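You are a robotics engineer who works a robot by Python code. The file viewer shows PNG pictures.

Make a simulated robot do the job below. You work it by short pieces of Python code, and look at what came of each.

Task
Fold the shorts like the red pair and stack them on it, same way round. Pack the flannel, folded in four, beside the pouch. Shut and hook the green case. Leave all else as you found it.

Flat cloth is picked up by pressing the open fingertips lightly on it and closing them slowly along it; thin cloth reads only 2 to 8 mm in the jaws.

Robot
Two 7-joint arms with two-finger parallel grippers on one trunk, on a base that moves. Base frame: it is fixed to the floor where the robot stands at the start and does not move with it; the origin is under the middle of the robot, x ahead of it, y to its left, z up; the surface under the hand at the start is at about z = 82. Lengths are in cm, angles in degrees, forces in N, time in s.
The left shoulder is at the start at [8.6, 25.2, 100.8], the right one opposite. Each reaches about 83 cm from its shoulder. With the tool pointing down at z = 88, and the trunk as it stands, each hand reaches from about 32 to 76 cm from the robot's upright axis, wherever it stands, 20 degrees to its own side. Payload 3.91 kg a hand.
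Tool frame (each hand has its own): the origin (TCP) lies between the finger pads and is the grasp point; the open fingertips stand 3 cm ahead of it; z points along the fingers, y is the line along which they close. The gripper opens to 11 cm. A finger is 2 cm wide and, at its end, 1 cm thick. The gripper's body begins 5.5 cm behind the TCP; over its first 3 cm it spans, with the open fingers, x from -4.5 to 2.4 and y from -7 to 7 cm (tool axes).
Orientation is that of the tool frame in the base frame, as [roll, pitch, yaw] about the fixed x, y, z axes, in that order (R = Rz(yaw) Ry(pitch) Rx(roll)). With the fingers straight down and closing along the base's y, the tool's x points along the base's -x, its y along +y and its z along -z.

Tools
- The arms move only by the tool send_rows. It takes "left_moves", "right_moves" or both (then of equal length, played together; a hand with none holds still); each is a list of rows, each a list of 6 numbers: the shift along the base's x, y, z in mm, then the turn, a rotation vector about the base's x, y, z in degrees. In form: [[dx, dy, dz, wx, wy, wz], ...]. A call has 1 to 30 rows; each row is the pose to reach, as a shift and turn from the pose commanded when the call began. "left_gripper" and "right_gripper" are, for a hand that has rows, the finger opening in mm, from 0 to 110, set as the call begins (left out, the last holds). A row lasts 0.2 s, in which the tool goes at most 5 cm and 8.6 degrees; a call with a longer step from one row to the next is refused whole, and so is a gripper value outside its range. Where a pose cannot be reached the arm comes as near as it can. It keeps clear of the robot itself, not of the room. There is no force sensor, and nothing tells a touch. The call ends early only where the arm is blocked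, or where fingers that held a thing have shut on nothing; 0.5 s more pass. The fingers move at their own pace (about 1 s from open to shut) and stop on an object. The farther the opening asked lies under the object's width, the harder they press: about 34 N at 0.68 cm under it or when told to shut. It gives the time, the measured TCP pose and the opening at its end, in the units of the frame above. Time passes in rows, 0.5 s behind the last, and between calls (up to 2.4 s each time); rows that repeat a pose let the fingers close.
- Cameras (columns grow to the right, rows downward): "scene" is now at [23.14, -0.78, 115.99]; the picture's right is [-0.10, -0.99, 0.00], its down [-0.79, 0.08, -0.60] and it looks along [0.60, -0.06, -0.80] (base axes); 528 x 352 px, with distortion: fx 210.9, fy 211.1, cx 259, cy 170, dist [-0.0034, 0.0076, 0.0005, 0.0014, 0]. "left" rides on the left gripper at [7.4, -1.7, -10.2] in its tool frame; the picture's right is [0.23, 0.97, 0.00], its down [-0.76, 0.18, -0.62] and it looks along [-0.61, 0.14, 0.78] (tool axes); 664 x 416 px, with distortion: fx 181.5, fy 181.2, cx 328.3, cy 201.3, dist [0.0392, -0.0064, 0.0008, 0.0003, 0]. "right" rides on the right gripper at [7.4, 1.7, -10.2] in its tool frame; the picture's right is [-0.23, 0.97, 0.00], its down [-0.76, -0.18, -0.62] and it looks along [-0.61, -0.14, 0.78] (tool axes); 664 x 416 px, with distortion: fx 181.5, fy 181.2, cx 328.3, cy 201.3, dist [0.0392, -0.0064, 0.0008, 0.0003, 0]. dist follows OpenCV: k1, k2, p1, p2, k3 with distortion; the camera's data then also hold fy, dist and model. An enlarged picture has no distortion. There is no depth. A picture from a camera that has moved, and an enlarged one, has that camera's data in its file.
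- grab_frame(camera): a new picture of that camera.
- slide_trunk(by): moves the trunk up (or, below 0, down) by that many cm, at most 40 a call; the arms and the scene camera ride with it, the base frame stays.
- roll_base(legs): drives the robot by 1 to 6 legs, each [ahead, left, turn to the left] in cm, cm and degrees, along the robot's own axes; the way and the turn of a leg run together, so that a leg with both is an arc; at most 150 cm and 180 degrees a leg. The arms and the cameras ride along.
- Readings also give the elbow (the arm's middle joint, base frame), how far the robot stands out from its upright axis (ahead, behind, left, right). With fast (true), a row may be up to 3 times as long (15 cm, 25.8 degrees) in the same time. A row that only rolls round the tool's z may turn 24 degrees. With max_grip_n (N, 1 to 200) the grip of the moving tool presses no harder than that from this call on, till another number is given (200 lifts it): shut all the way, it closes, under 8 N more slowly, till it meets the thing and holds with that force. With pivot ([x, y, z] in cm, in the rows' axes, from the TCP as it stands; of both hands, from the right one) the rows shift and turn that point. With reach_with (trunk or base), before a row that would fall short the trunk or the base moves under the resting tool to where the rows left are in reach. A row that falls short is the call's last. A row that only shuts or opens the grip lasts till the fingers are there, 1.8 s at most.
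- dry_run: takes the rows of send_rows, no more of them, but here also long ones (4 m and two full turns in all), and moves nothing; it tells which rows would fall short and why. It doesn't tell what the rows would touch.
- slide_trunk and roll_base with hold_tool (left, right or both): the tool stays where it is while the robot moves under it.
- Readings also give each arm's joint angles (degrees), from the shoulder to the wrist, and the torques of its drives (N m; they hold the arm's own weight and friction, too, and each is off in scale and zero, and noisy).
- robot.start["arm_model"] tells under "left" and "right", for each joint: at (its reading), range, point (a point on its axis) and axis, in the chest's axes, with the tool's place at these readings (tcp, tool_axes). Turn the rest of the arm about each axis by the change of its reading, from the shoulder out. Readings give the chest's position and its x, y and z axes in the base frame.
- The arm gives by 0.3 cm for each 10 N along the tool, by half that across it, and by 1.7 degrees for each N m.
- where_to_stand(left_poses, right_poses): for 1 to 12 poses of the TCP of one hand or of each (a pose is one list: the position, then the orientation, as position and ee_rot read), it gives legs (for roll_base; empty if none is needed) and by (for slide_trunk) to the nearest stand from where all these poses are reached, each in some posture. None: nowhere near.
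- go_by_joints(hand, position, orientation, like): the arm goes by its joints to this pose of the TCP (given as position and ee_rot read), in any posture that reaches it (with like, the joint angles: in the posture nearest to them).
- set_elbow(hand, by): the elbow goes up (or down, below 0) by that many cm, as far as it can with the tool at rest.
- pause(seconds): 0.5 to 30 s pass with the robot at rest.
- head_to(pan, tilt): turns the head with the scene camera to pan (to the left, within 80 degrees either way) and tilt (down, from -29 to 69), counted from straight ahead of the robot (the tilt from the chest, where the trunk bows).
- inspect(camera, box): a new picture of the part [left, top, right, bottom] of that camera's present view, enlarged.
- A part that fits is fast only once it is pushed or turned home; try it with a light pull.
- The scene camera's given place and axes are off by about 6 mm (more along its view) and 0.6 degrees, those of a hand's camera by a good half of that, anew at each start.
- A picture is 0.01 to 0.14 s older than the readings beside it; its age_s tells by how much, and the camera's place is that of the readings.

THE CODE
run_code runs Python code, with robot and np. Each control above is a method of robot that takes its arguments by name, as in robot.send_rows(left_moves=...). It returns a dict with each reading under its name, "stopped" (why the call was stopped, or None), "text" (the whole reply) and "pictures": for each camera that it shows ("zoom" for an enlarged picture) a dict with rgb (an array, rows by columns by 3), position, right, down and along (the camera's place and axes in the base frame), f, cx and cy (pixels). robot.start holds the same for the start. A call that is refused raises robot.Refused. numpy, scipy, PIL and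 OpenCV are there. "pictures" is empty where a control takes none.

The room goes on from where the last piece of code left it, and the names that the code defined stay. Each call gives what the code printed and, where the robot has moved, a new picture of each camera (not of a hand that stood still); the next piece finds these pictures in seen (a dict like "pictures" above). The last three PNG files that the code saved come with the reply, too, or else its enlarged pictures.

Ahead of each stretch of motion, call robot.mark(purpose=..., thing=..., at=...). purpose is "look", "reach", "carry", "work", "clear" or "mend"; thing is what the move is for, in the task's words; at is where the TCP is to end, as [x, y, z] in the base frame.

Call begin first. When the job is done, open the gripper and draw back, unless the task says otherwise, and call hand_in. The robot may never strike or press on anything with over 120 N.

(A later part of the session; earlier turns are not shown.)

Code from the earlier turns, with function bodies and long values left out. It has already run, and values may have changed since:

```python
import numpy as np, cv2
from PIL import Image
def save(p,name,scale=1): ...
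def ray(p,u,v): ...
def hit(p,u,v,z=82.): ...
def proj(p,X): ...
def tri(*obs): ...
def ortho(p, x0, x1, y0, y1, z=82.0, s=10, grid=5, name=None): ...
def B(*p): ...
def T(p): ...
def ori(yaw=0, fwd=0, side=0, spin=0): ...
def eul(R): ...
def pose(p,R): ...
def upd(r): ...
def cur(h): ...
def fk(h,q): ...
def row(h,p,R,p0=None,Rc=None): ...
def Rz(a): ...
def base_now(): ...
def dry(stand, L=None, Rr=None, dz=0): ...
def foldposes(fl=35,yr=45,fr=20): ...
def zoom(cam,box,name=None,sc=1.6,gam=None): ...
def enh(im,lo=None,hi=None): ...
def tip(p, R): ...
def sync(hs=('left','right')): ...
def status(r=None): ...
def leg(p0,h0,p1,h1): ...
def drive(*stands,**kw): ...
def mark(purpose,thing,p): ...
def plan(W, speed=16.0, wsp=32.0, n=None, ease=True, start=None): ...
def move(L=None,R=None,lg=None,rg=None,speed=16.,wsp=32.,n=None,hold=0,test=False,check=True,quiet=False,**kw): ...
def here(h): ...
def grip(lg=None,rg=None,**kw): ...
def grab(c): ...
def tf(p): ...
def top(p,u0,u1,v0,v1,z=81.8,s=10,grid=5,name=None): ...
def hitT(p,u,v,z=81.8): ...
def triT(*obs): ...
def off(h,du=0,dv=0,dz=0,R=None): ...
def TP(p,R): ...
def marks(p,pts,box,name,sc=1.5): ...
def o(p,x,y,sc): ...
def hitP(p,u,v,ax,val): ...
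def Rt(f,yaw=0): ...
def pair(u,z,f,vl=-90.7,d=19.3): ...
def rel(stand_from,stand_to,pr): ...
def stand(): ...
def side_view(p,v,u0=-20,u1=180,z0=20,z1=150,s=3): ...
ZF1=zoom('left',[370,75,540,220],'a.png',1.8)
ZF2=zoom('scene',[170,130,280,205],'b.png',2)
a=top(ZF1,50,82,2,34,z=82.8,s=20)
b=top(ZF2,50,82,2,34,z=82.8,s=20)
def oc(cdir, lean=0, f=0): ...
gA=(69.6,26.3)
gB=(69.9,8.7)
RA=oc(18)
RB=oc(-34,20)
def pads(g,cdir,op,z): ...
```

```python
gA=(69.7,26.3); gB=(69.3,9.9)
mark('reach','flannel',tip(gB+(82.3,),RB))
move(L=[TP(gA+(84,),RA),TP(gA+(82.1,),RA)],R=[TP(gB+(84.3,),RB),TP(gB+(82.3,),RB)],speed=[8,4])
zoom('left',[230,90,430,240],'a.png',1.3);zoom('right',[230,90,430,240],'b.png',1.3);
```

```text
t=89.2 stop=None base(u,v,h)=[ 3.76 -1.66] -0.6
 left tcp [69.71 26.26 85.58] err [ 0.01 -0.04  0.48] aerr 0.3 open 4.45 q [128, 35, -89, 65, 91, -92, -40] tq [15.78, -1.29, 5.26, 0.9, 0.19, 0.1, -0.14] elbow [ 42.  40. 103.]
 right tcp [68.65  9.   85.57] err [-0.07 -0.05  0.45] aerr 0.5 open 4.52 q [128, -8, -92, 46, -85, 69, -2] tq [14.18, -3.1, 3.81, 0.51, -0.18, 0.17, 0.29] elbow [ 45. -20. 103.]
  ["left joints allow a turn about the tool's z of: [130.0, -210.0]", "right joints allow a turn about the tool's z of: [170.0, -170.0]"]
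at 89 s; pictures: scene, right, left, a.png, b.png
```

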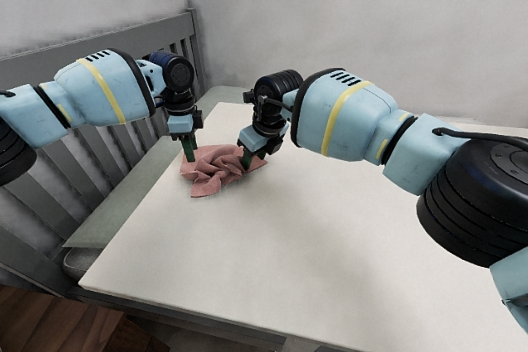

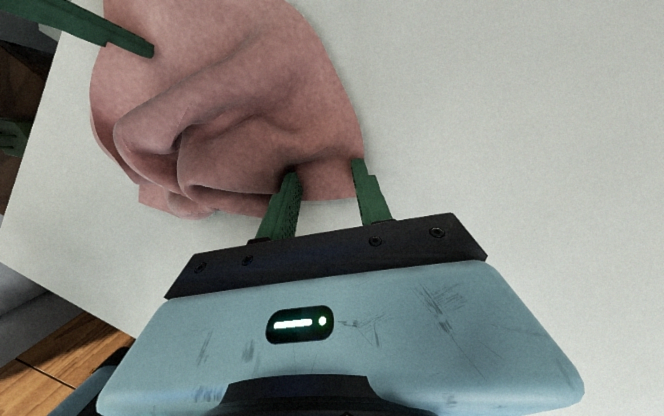

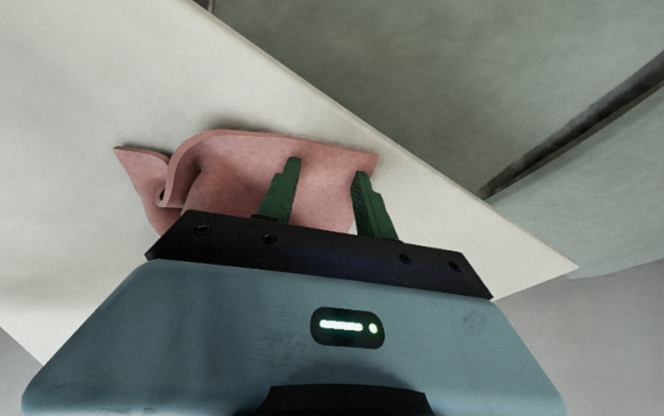

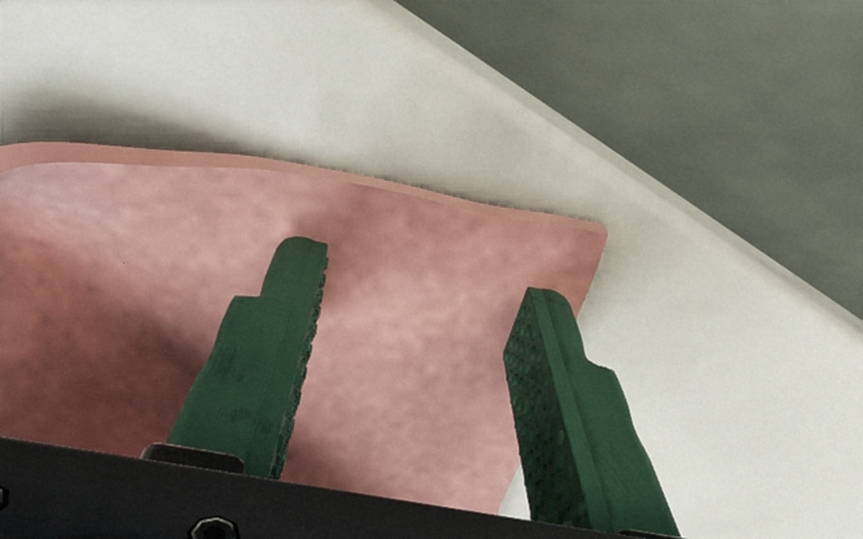

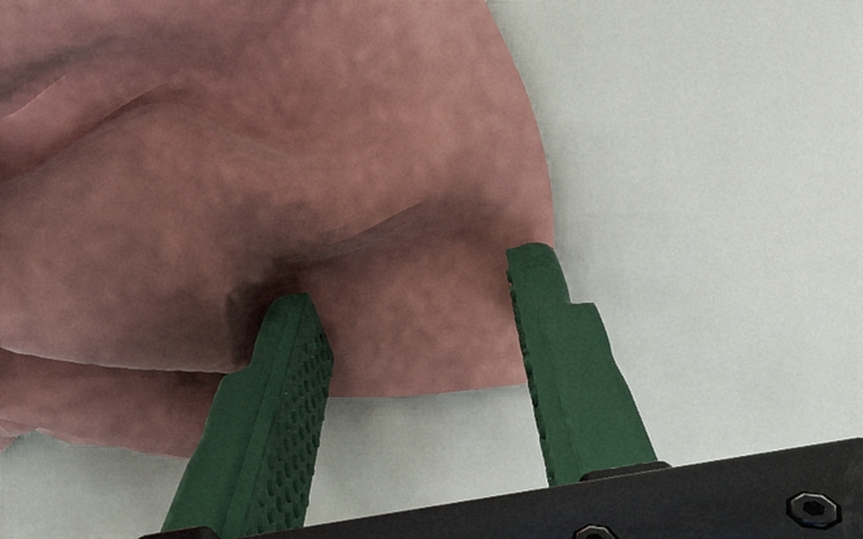

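```python
mark('work','flannel',off('right',dz=.15)[0])
move(L=[off('left',dz=.2)],R=[off('right',dz=.17)],lg=0,rg=0,n=1,hold=5,max_grip_n=25)
zoom('left',[230,90,430,240],'a.png',1.3);zoom('right',[230,90,430,240],'b.png',1.3);
S17=dict(seen); top(zoom('scene',[170,110,290,205]),50,82,2,34,z=82.6,s=20,name='c.png');
```

```text
t=90.9 stop=None base(u,v,h)=[ 3.76 -1.66] -0.6
 left tcp [69.62 26.24 85.64] err [-0.08 -0.06  0.34] aerr 0.5 open 0.43 q [128, 35, -89, 66, 91, -92, -40] tq [16.44, -0.73, 6.54, 0.18, -0.24, 0.22, -0.1] elbow [ 42.  40. 103.]
 right tcp [68.66  9.04 85.58] err [-0.07 -0.01  0.29] aerr 0.1 open 0.47 q [128, -9, -92, 45, -85, 70, -2] tq [17.21, -1.83, 4.56, 0.07, -0.29, 0.01, 0.36] elbow [ 45. -19. 103.]
  ["left joints allow a turn about the tool's z of: [130.0, -210.0]", "right joints allow a turn about the tool's z of: [170.0, -170.0]"]
at 91 s; pictures: scene, right, left, a.png, b.png, c.png
```

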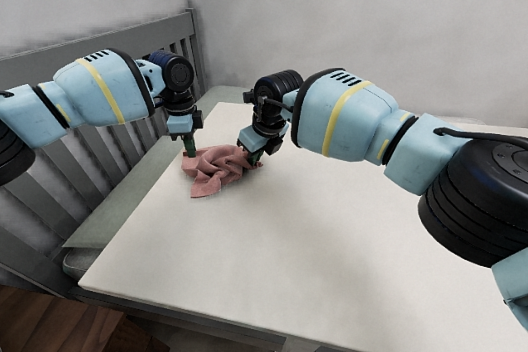

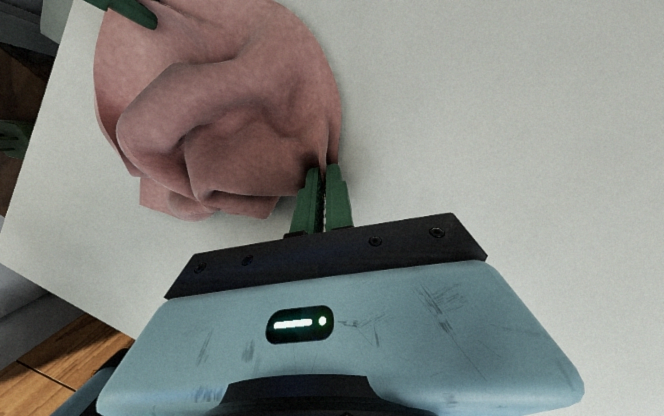

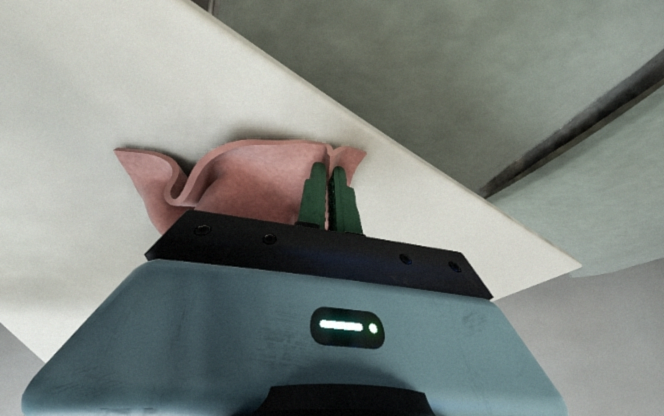

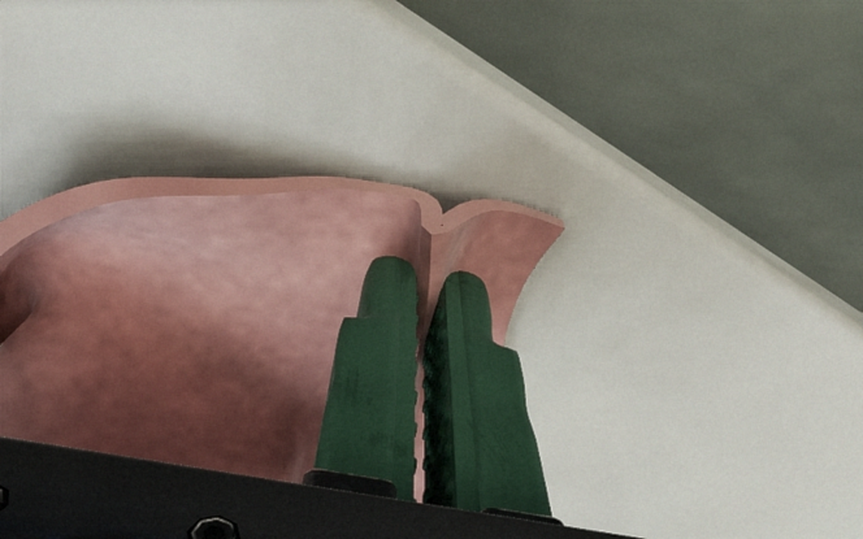

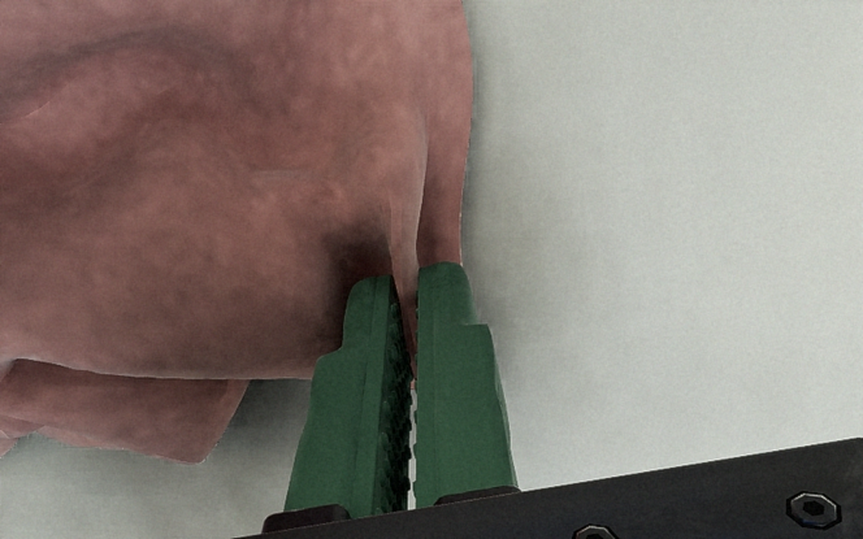

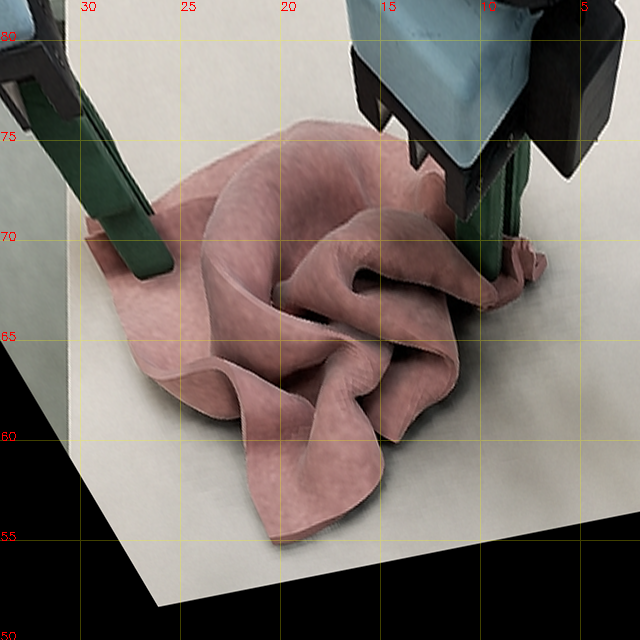

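```python
mark('work','flannel',tip((64,-11,108),oc(0,0,10)))
move(L=[TP((69,25.5,88),oc(15)),TP((66.5,19,99),oc(6,0,5)),TP((64,9.7,108),oc(0,0,10))],
     R=[TP((68,7.8,88),oc(-26,16)),TP((66,-1,99),oc(-10,7,5)),TP((64,-11,108),oc(0,0,10))],speed=14,wsp=28)
r=upd(robot.head_to(pan=0,tilt=33))
```

```text
t=94.1 stop=None base(u,v,h)=[ 3.76 -1.66] -0.6
 left tcp [ 63.49   9.67 110.95] err [ 0.01 -0.03 -0.  ] aerr 0.2 open 0.43 q [151, 18, -81, 66, 99, -108, -38] tq [18.28, -0.25, 6.91, -1.3, -0.23, 0.11, -0.29] elbow [ 42.  31. 116.]
 right tcp [ 63.41 -11.01 110.98] err [-0.07 -0.01  0.03] aerr 0.1 open 0.51 q [154, 12, -86, 62, -76, 105, -39] tq [17.23, -1.92, 6.17, -1.74, -0.33, -0.03, 0.35] elbow [ 41. -32. 118.]
  ["left joints allow a turn about the tool's z of: [130.0, -210.0]", "right joints allow a turn about the tool's z of: [220.0, -130.0]"]
at 95 s; pictures: scene, right, left
```

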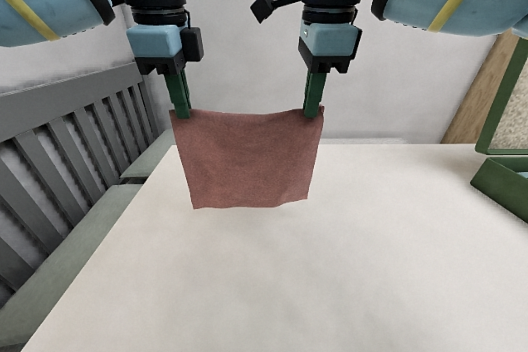

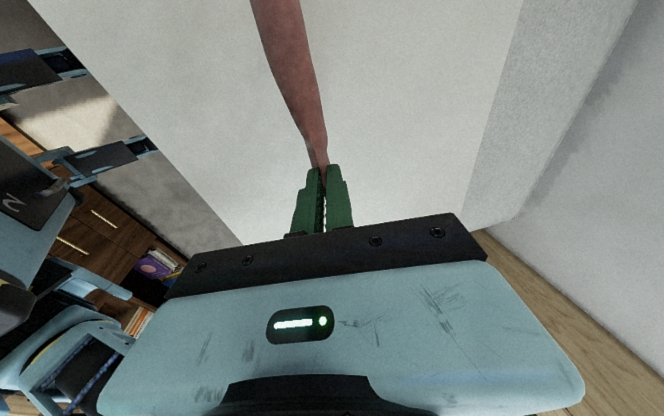

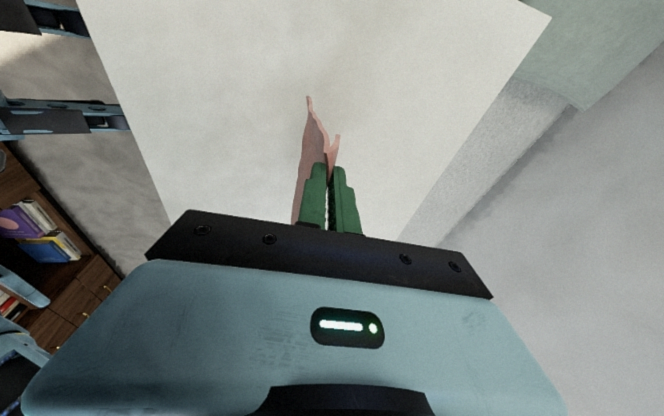

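```python
S18=dict(seen)
zf=zoom('scene',[150,85,345,220],'a.png',2)
print('BL',triT((S18['scene'],193,208.5),(S18['left'],308,96)))
for n_,(px,py) in dict(TL=(169,110),TR=(324,106),BL=(193,208.5),BR=(307,199.5),BM=(255,207),TM=(248,114),tipL=(183,118),tipR=(311,117)).items(): print(n_,hitP(S18['scene'],px,py,0,63.8))
zoom('left',[270,80,380,230],'b.png',1.6);
```

```text
BL (array([63.89, 11.73, 86.65]), [0.41, 0.41])
TL [ 63.8   12.33 108.68]
TR [ 63.8  -13.5  109.22]
BL [63.8  12.12 86.45]
BR [ 63.8  -13.21  88.81]
BM [63.8  -1.79 86.74]
TM [ 63.8   -0.83 107.92]
tipL [ 63.8   10.27 107.29]
tipR [ 63.8  -11.59 107.35]
at 96 s; pictures: a.png, b.png
```

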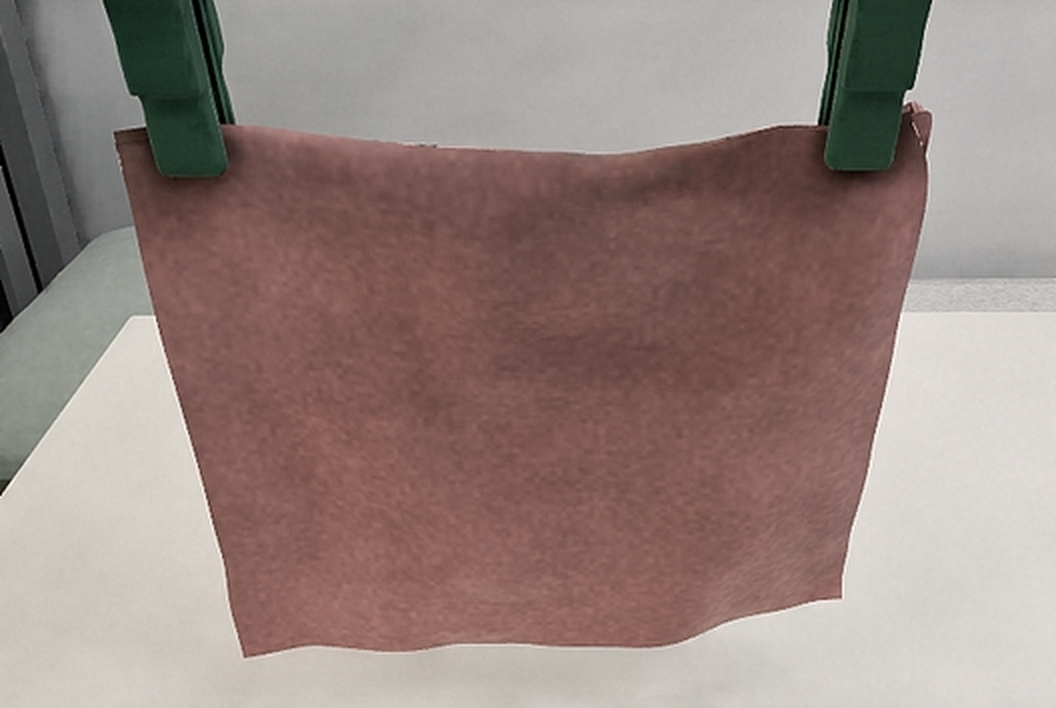

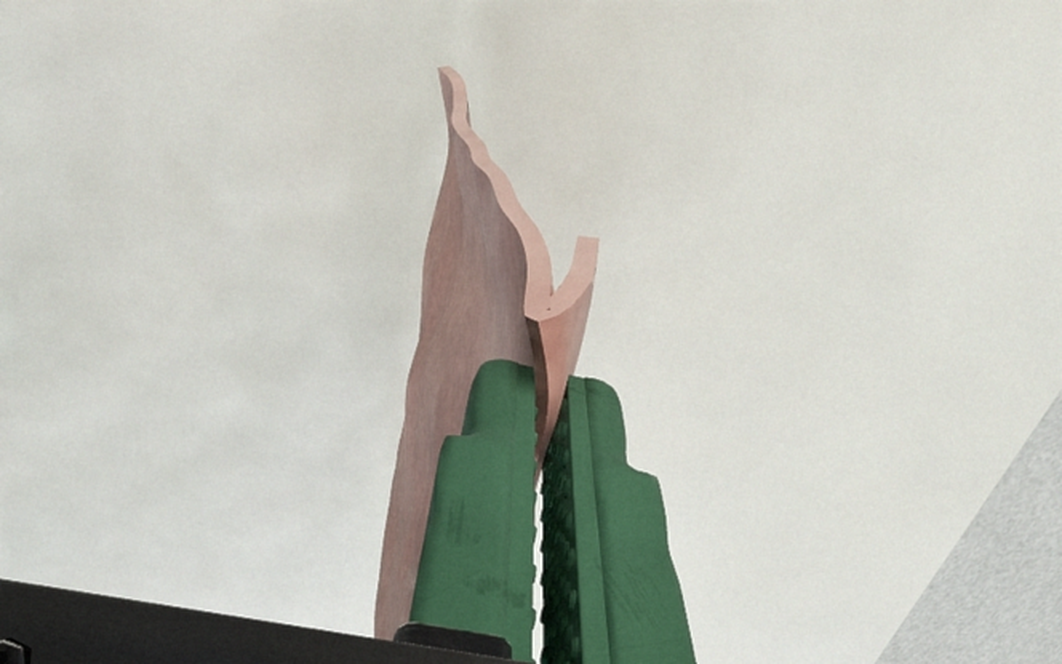

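```python
def fp(u,z,f,vc=-0.7,d=21.0): return TP((u,vc+d/2,z),oc(0,0,f)),TP((u,vc-d/2,z),oc(0,0,f))
path=[fp(64.5,105.5,10),fp(60,101.7,10),fp(53,95,5),fp(50.5,91.5,0)]
mark('work','flannel',path[-1][1][0])
move(L=[a for a,b in path],R=[b for a,b in path],speed=11)
zoom('left',[230,30,480,230],'b.png',1.6);
```

```text
t=99.1 stop=None base(u,v,h)=[ 3.76 -1.66] -0.6
 left tcp [50.51  9.79 94.51] err [ 0.01 -0.01  0.01] aerr 0.2 open 0.43 q [138, 33, -85, 109, 105, -97, -11] tq [15.86, -0.61, 7.95, -1.34, 0.1, -0.08, -0.13] elbow [ 42.  39. 108.]
 right tcp [ 50.49 -11.18  94.55] err [-0.01  0.02  0.05] aerr 0.3 open 0.51 q [142, 28, -89, 106, -72, 93, -12] tq [14.52, -2.45, 7.85, -1.64, -0.18, 0.12, 0.36] elbow [ 41. -41. 111.]
  ["left joints allow a turn about the tool's z of: [160.0, -190.0]", "right joints allow a turn about the tool's z of: [190.0, -160.0]"]
at 99 s; pictures: scene, right, left, b.png
```

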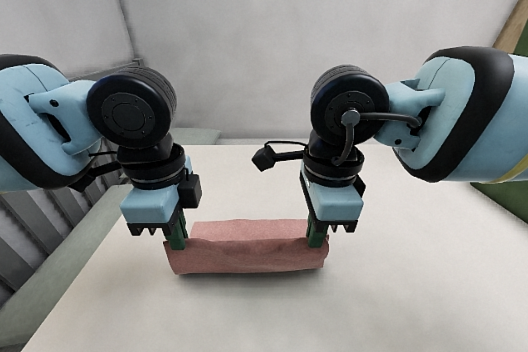

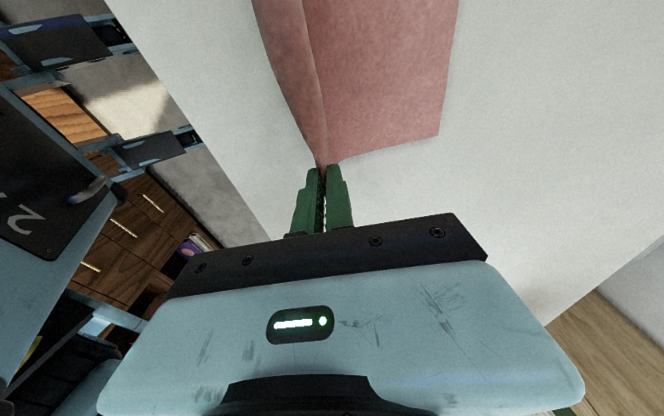

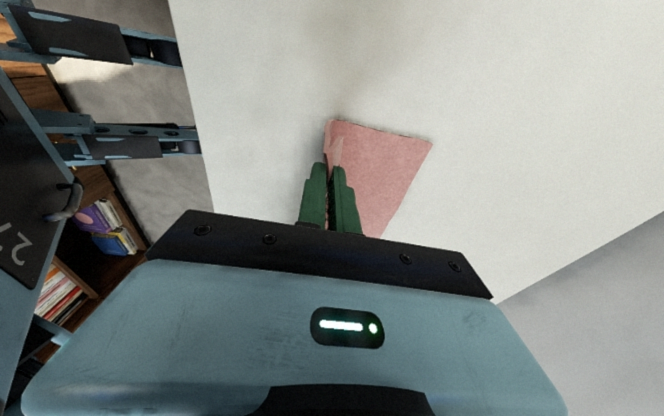

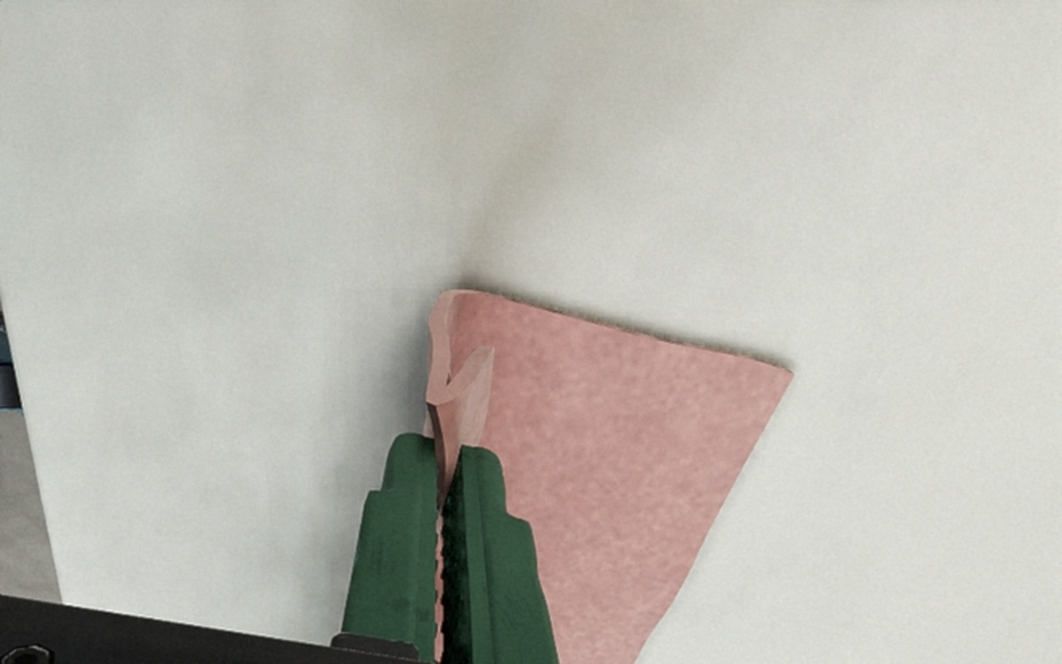

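```python
S19=dict(seen)
print(hitT(S19['left'],432,143,82.5),hitT(S19['left'],382,236,82.5),hitT(S19['right'],438,135,82.5),hitT(S19['right'],459,0,82.5))
print(hitT(S19['scene'],194,222,82.5),hitT(S19['scene'],250,220,82.5),hitT(S19['scene'],305,220,82.5))
print(hitT(S19['left'],345,121,82.5),hitT(S19['right'],345,159,82.5))
```

```text
[63.23 11.84 82.5 ] [64.37 -5.71 82.5 ] [ 63.33 -14.02  82.5 ] [63.31 -2.96 82.5 ]
[63.51 12.49 82.5 ] [63.97 -0.57 82.5 ] [ 63.8  -13.53  82.5 ]
[52.08 11.93 82.5 ] [ 52.01 -14.5   82.5 ]
at 99 s; pictures: none, as the robot has not moved
```

```python
path=[fp(51.8,88.8,-4,-0.8),fp(55.3,86,-10,-0.9),fp(58.3,83.6,-10,-1.0)]
mark('work','flannel',path[-1][1][0])
move(L=[a for a,b in path],R=[b for a,b in path],speed=8,wsp=20)
zoom('left',[230,60,480,230],'b.png',1.6);zoom('right',[200,0,450,230],'c.png',1.6);
```

```text
t=101.6 stop=None base(u,v,h)=[ 3.75 -1.66] -0.6
 left tcp [58.8   9.49 86.64] err [-0.02 -0.01  0.09] aerr 0.1 open 0.43 q [129, 25, -89, 85, 102, -97, -29] tq [17.54, 0.52, 8.22, 0.23, -0.18, 0.07, -0.13] elbow [ 44.  35. 104.]
 right tcp [ 58.78 -11.45  86.54] err [-0.04  0.05 -0.01] aerr 0.2 open 0.51 q [132, 20, -94, 81, -73, 93, -30] tq [18.13, -2.14, 7.6, -0.16, -0.23, 0.07, 0.38] elbow [ 44. -37. 105.]
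  ["left joints allow a turn about the tool's z of: [140.0, -220.0]", "right joints allow a turn about the tool's z of: [220.0, -140.0]"]
at 102 s; pictures: scene, right, left, b.png, c.png
```

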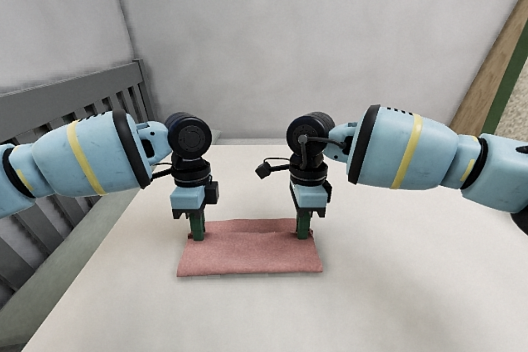

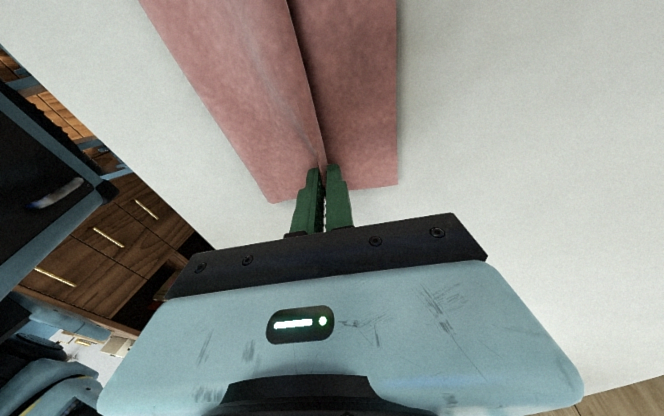

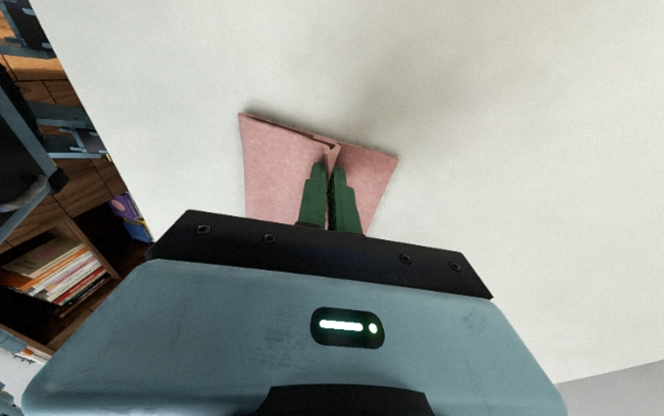

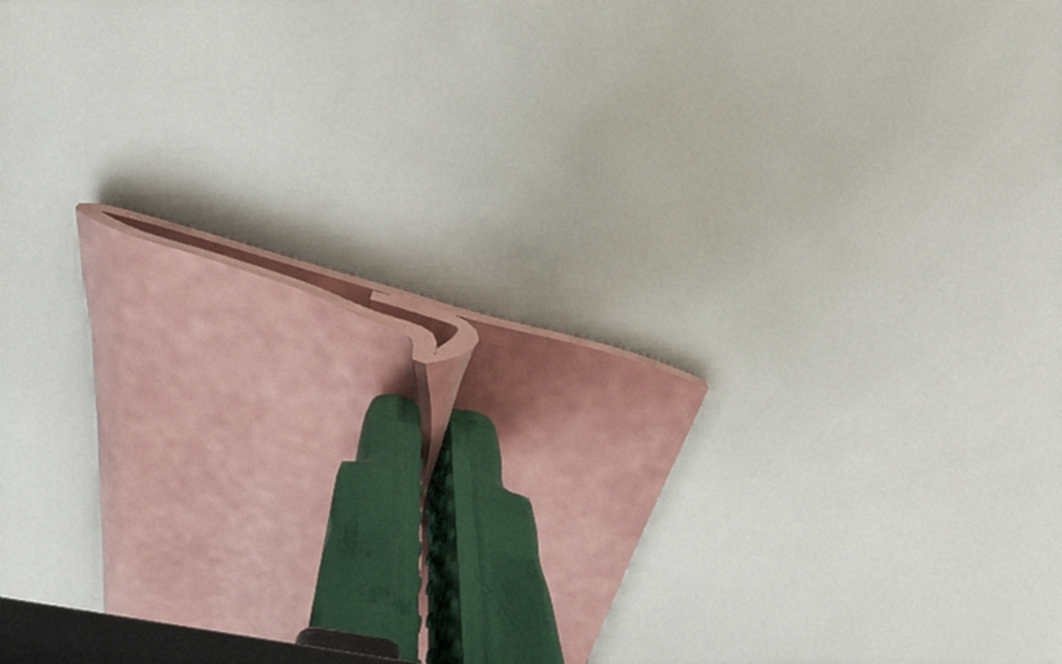

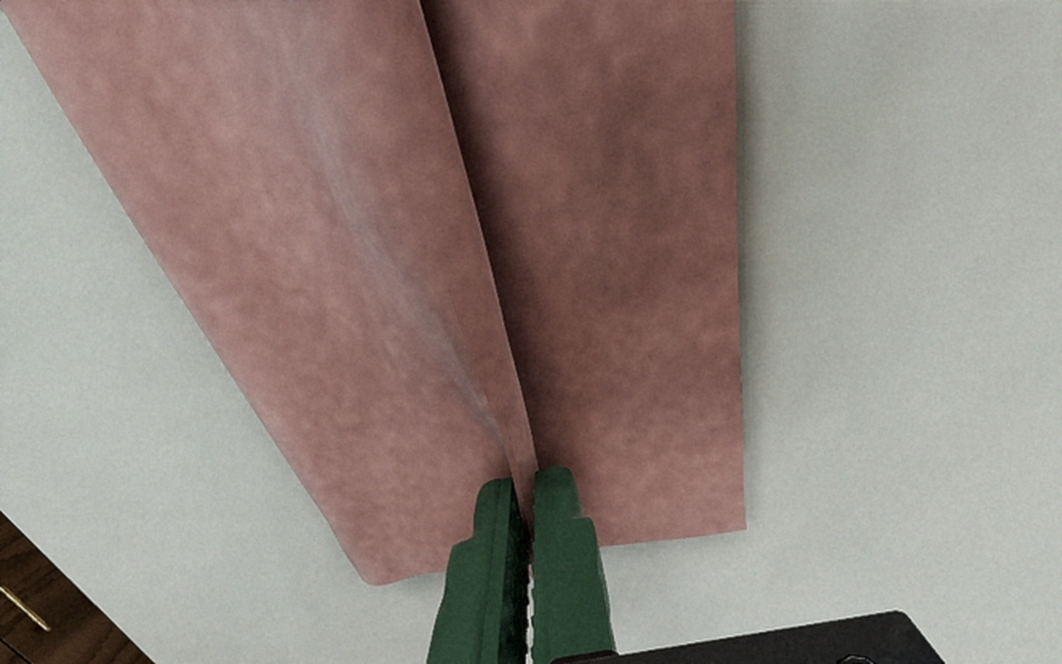

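```python
path=[fp(58.0,85.8,0,-1.0),fp(58.8,86.6,15,-1.0),fp(59.8,86.0,30,-1.0)]
mark('mend','flannel',path[-1][1][0])
move(L=[a for a,b in path],R=[b for a,b in path],speed=6,wsp=32)
zoom('left',[230,60,480,230],'b.png',1.6);zoom('right',[200,0,450,230],'c.png',1.6);
```

```text
t=103.7 stop=None base(u,v,h)=[ 3.76 -1.66] -0.6
 left tcp [58.26  9.44 88.56] err [-0.04 -0.06 -0.04] aerr 0.1 open 0.43 q [134, 35, -94, 117, 67, -84, -5] tq [15.3, 0.26, 8.49, -0.3, -0.72, 0.05, -0.14] elbow [ 42.  40. 106.]
 right tcp [ 58.3  -11.49  88.6 ] err [0.   0.01 0.  ] aerr 0.3 open 0.47 q [140, 29, -100, 113, -109, 79, -3] tq [15.53, -2.21, 8.18, -0.68, -0.67, 0.05, 0.36] elbow [ 42. -41. 109.]
  ["left joints allow a turn about the tool's z of: [170.0, -200.0]", "right joints allow a turn about the tool's z of: [200.0, -170.0]"]
at 104 s; pictures: scene, right, left, b.png, c.png
```

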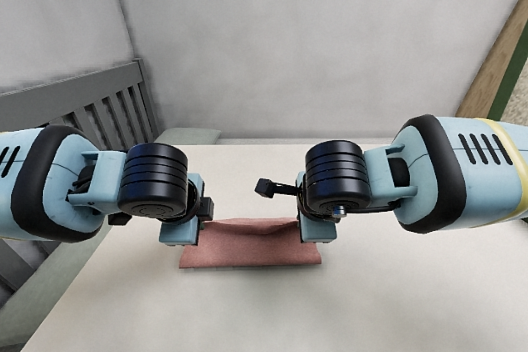

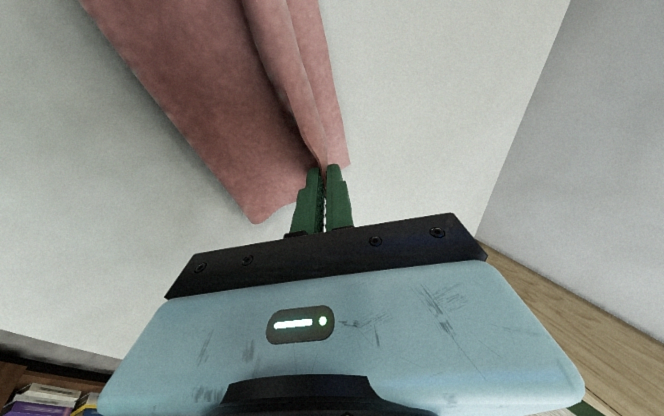

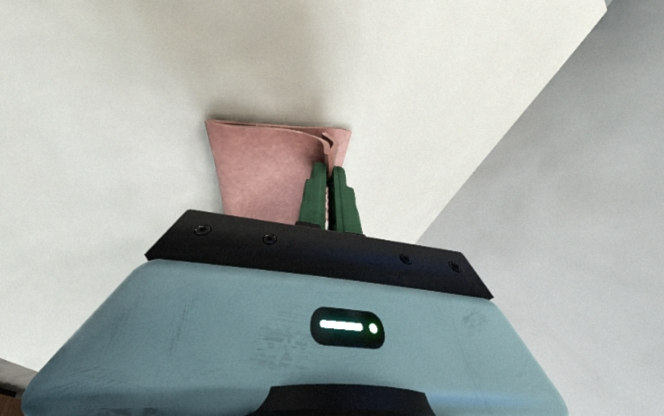

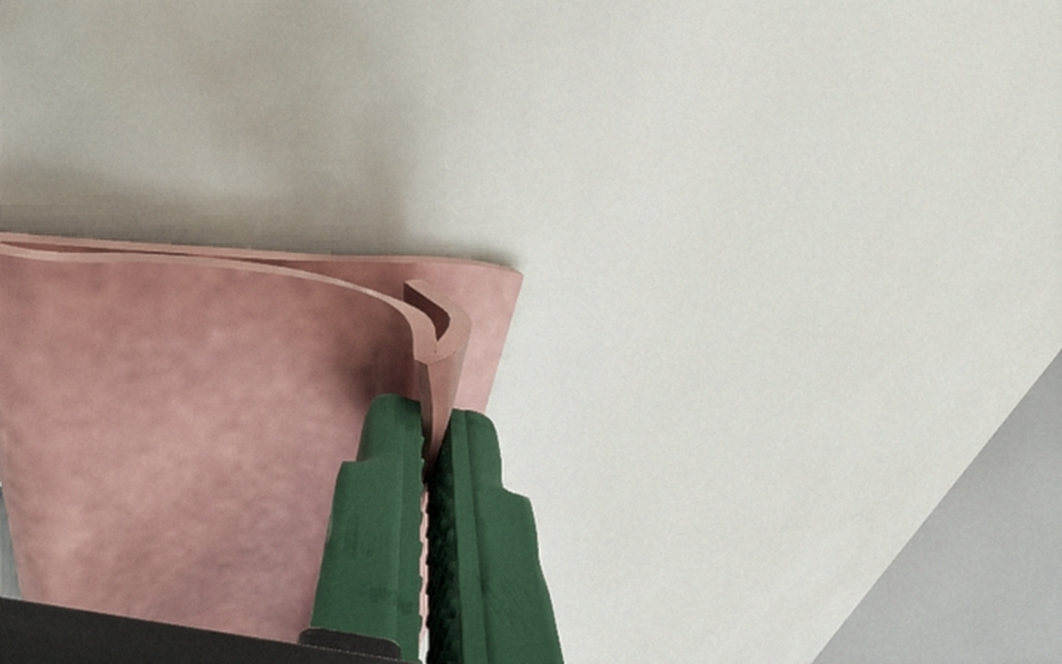

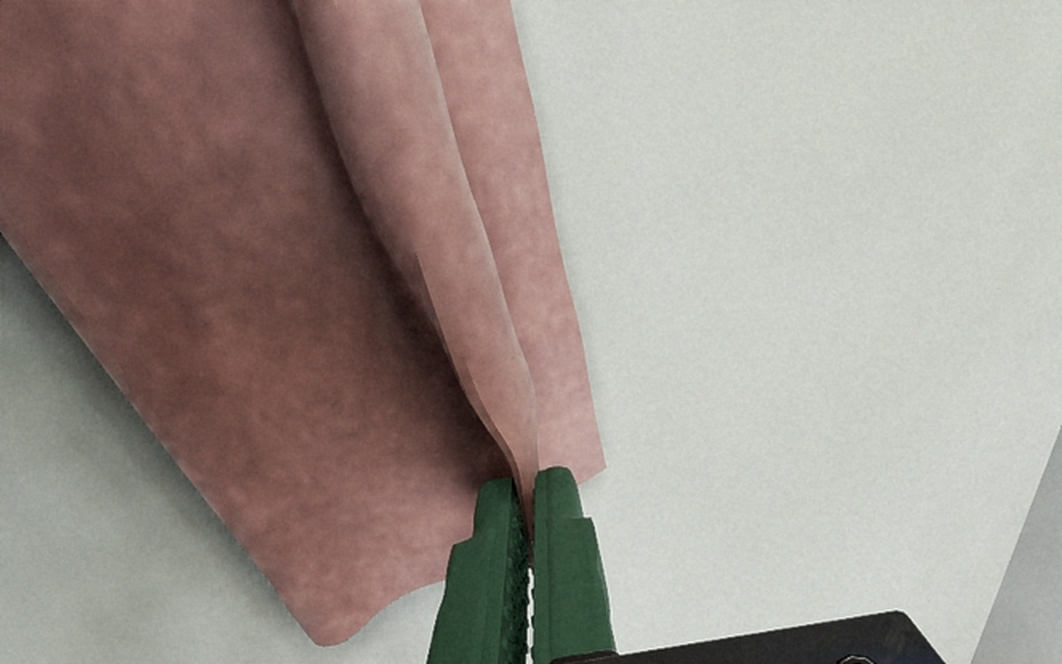

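```python
print(hitT(seen['left'],351,131,82.5),hitT(seen['right'],350,163,82.5))
path=[fp(61.5,86.6,33,-1.0),fp(63.3,86.0,35,-1.0),fp(62.6,84.8,35,-1.0),fp(60.5,84.1,33,-1.0)]
mark('mend','flannel',path[-1][1][0])
move(L=[a for a,b in path],R=[b for a,b in path],speed=5,wsp=32)
zoom('left',[230,60,480,230],'b.png',1.6);zoom('right',[200,0,450,230],'c.png',1.6);
```

```text
[63.84 11.82 82.5 ] [ 64.06 -13.53  82.5 ]
t=105.8 stop=None base(u,v,h)=[ 3.76 -1.66] -0.6
 left tcp [58.84  9.47 86.56] err [-0.03 -0.03 -0.06] aerr 0.3 open 0.43 q [132, 35, -96, 118, 61, -82, -3] tq [15.97, -0.13, 8.81, -0.39, -0.43, -0.06, -0.24] elbow [ 42.  40. 105.]
 right tcp [ 58.83 -11.54  86.56] err [-0.04 -0.04 -0.06] aerr 0.2 open 0.51 q [138, 29, -102, 115, -116, 77, 0] tq [15.67, -3.2, 7.81, -0.06, -0.57, 0.18, 0.46] elbow [ 42. -41. 108.]
  ["left joints allow a turn about the tool's z of: [180.0, -200.0]", "right joints allow a turn about the tool's z of: [200.0, -180.0]"]
at 106 s; pictures: scene, right, left, b.png, c.png
```

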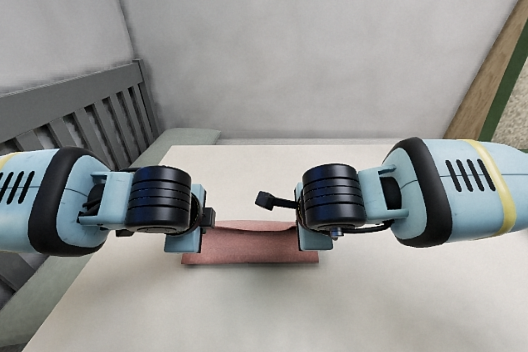

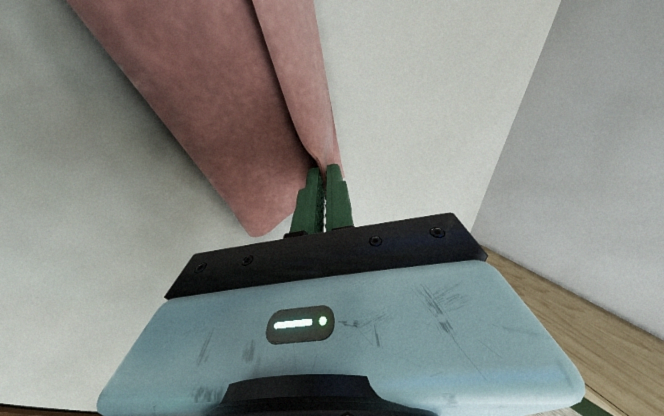

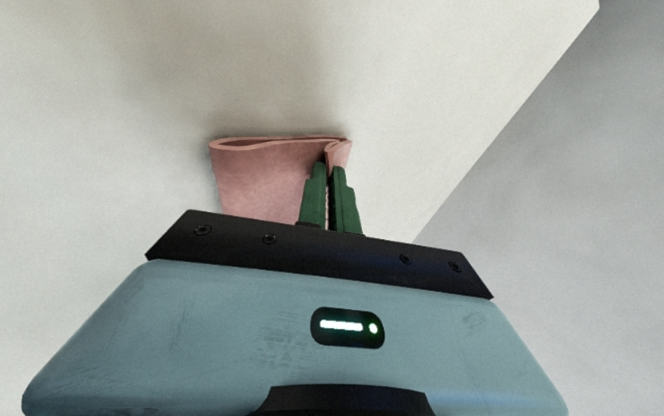

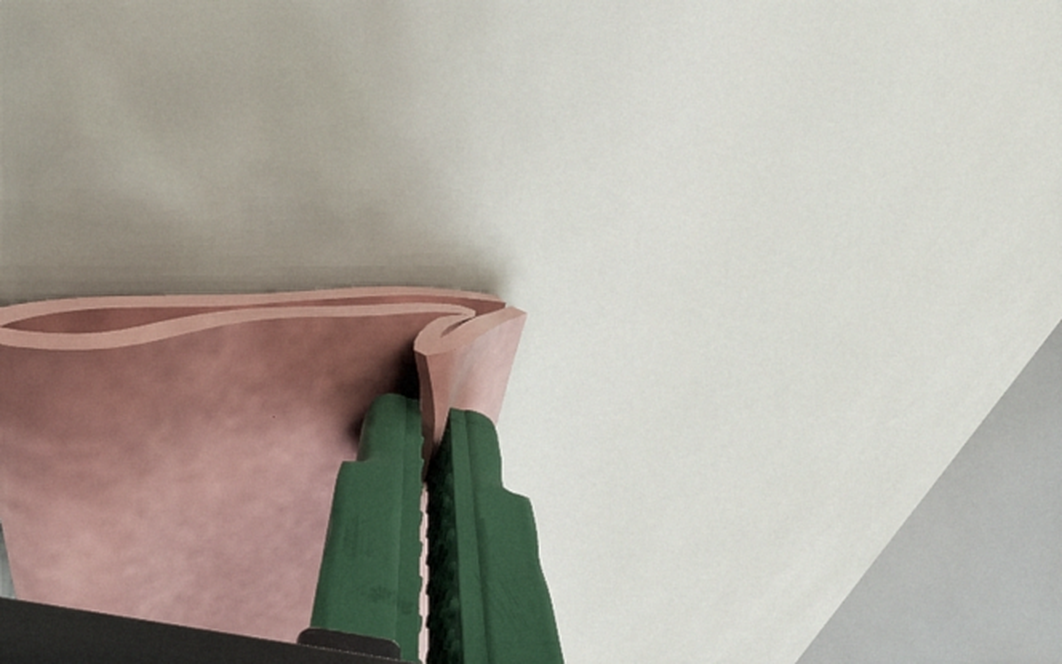

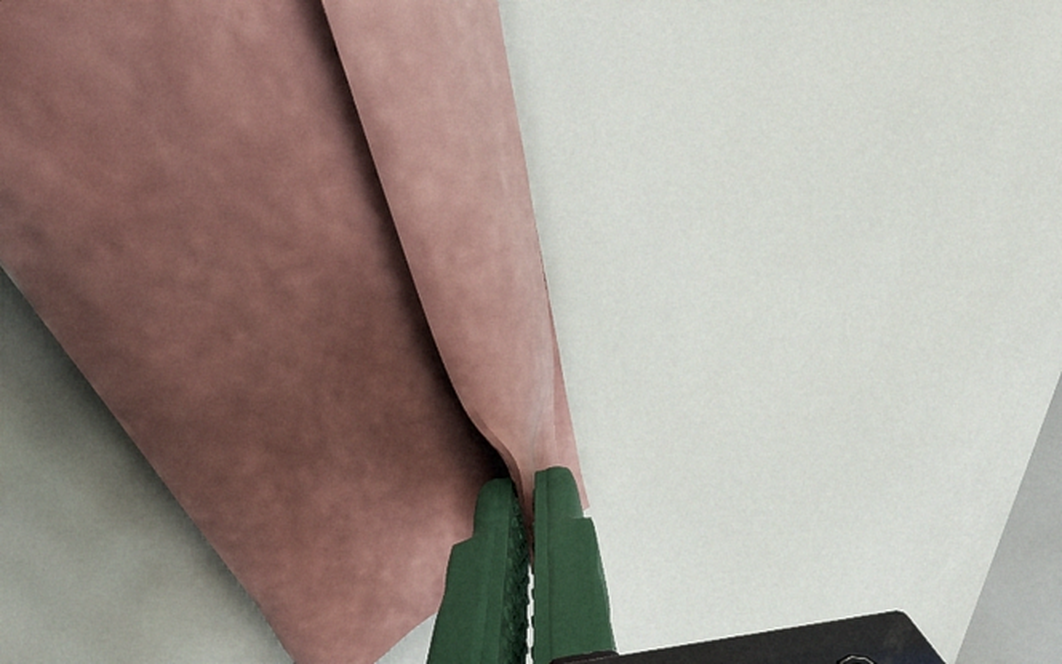

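```python
path=[fp(60.3,84.8,18,-1.0,20.5),fp(60.2,84.8,0,-1.0,20)]
mark('mend','flannel',path[-1][1][0])
move(L=[a for a,b in path],R=[b for a,b in path],lg=42,rg=42,speed=5,wsp=32)
zoom('left',[230,60,480,230],'b.png',1.6);zoom('right',[200,0,450,230],'c.png',1.6);
S20=dict(seen)
a=top(S20['left'],48,70,-18,16,z=83,s=18); b=top(S20['right'],48,70,-18,16,z=83,s=18); Image.fromarray(np.vstack([a,b])).save('a.png')
```

```text
t=107.5 stop=None base(u,v,h)=[ 3.76 -1.66] -0.6
 left tcp [60.18  9.02 87.8 ] err [-0.02  0.02  0.  ] aerr 0.1 open 4.21 q [131, 26, -89, 89, 95, -93, -26] tq [17.69, -0.8, 8.55, -0.49, -0.02, -0.03, -0.22] elbow [ 44.  35. 105.]
 right tcp [ 60.21 -10.96  87.82] err [0.01 0.04 0.02] aerr 0.2 open 4.17 q [135, 21, -95, 85, -80, 89, -26] tq [17.87, -2.42, 7.82, -0.12, -0.2, -0.04, 0.4] elbow [ 44. -37. 107.]
  ["left joints allow a turn about the tool's z of: [140.0, -200.0]", "right joints allow a turn about the tool's z of: [200.0, -140.0]"]
at 107 s; pictures: scene, right, left, b.png, c.png, a.png
```

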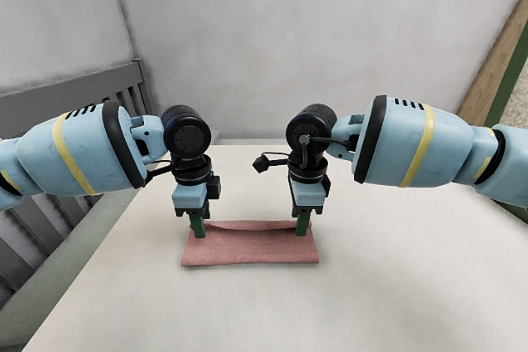

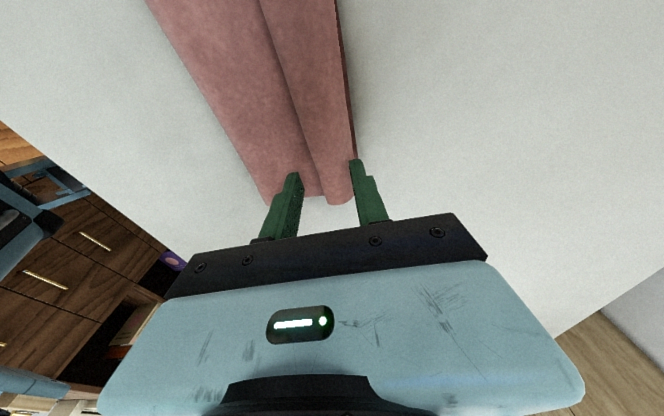

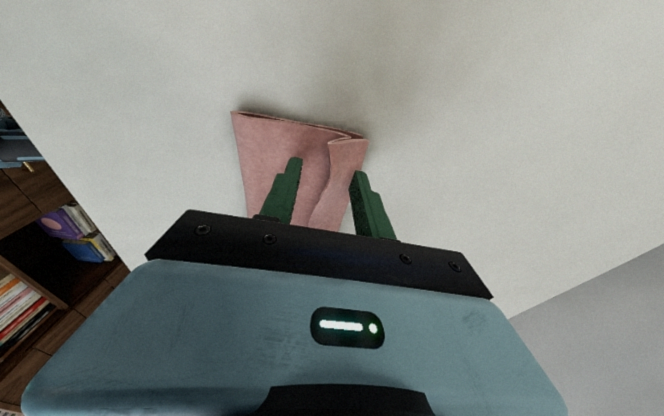

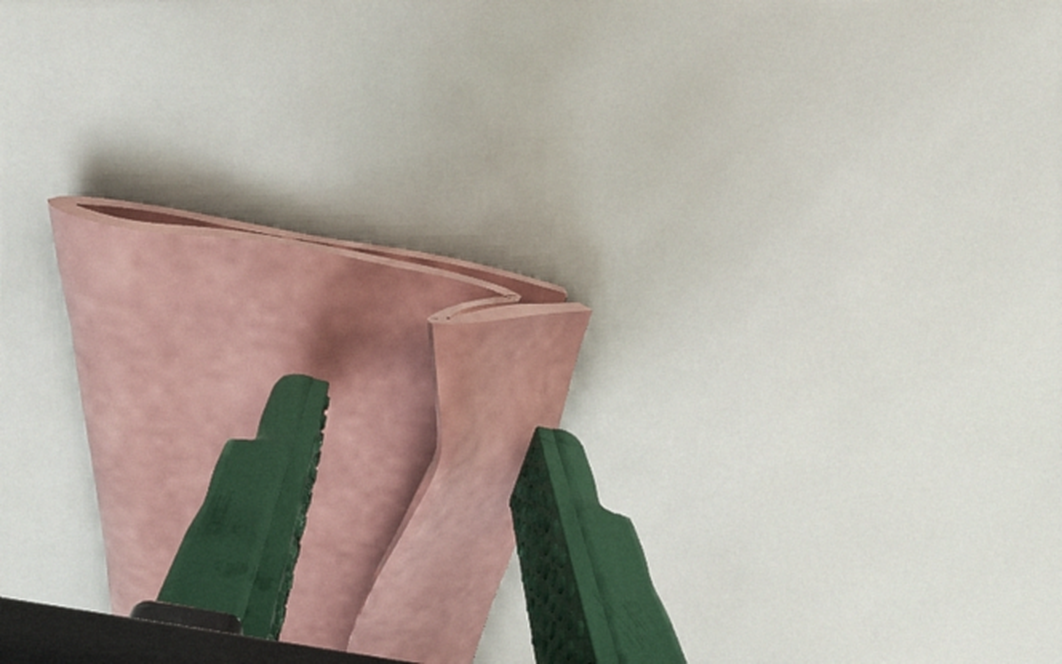

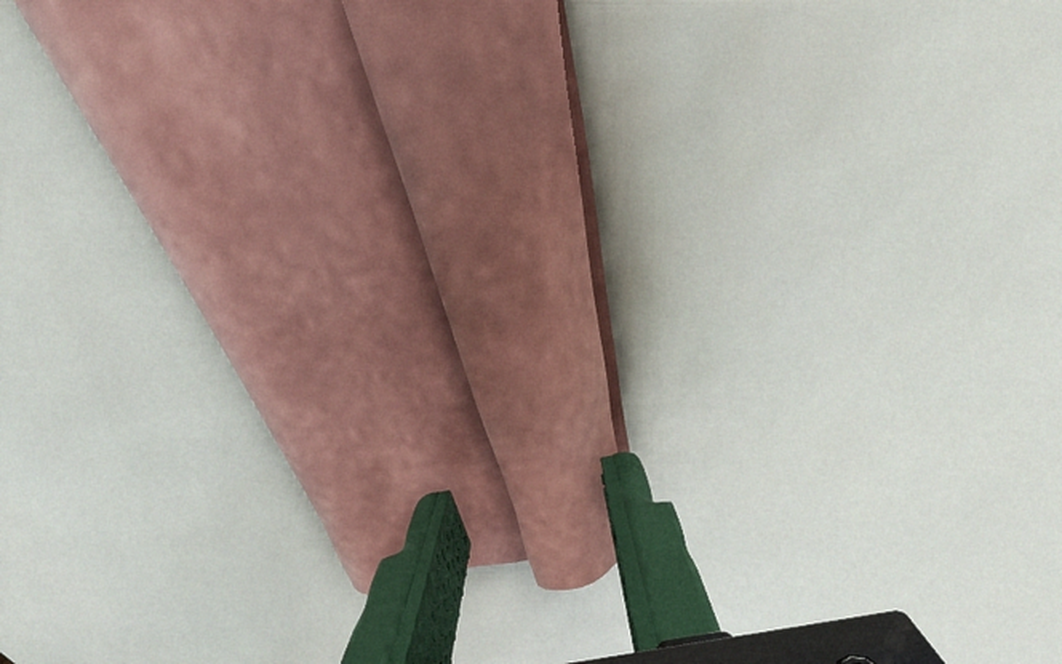

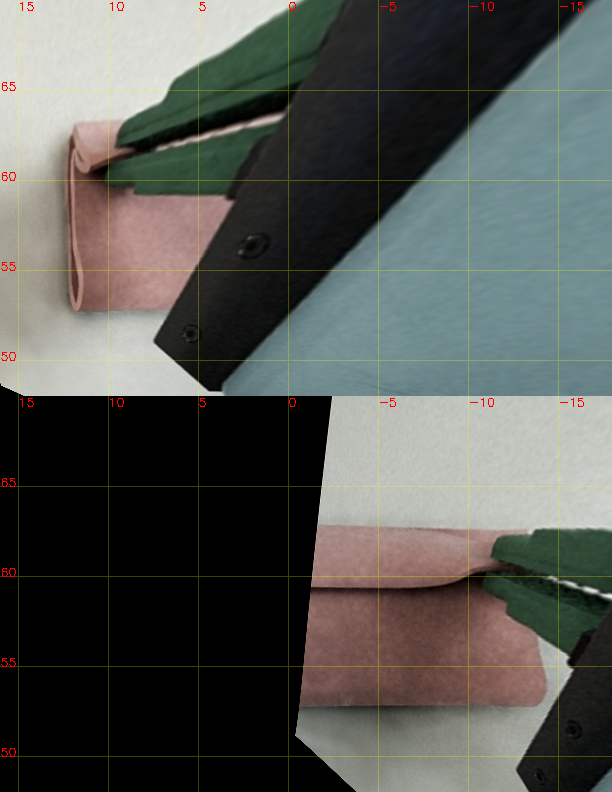

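```python
S20=dict(seen)
a=top(S20['left'],48,70,-18,16,z=83,s=18); b=top(S20['right'],48,70,-18,16,z=83,s=18); Image.fromarray(np.vstack([a,b])).save('a.png')
marks('left',pads((59.8,9),0,4.2,83.0),[250,80,430,220],'b.png');marks('right',pads((59.8,-10.5),0,4.2,83.0),[230,70,430,220],'c.png');
```

```text
at 107 s; pictures: a.png, b.png, c.png
```

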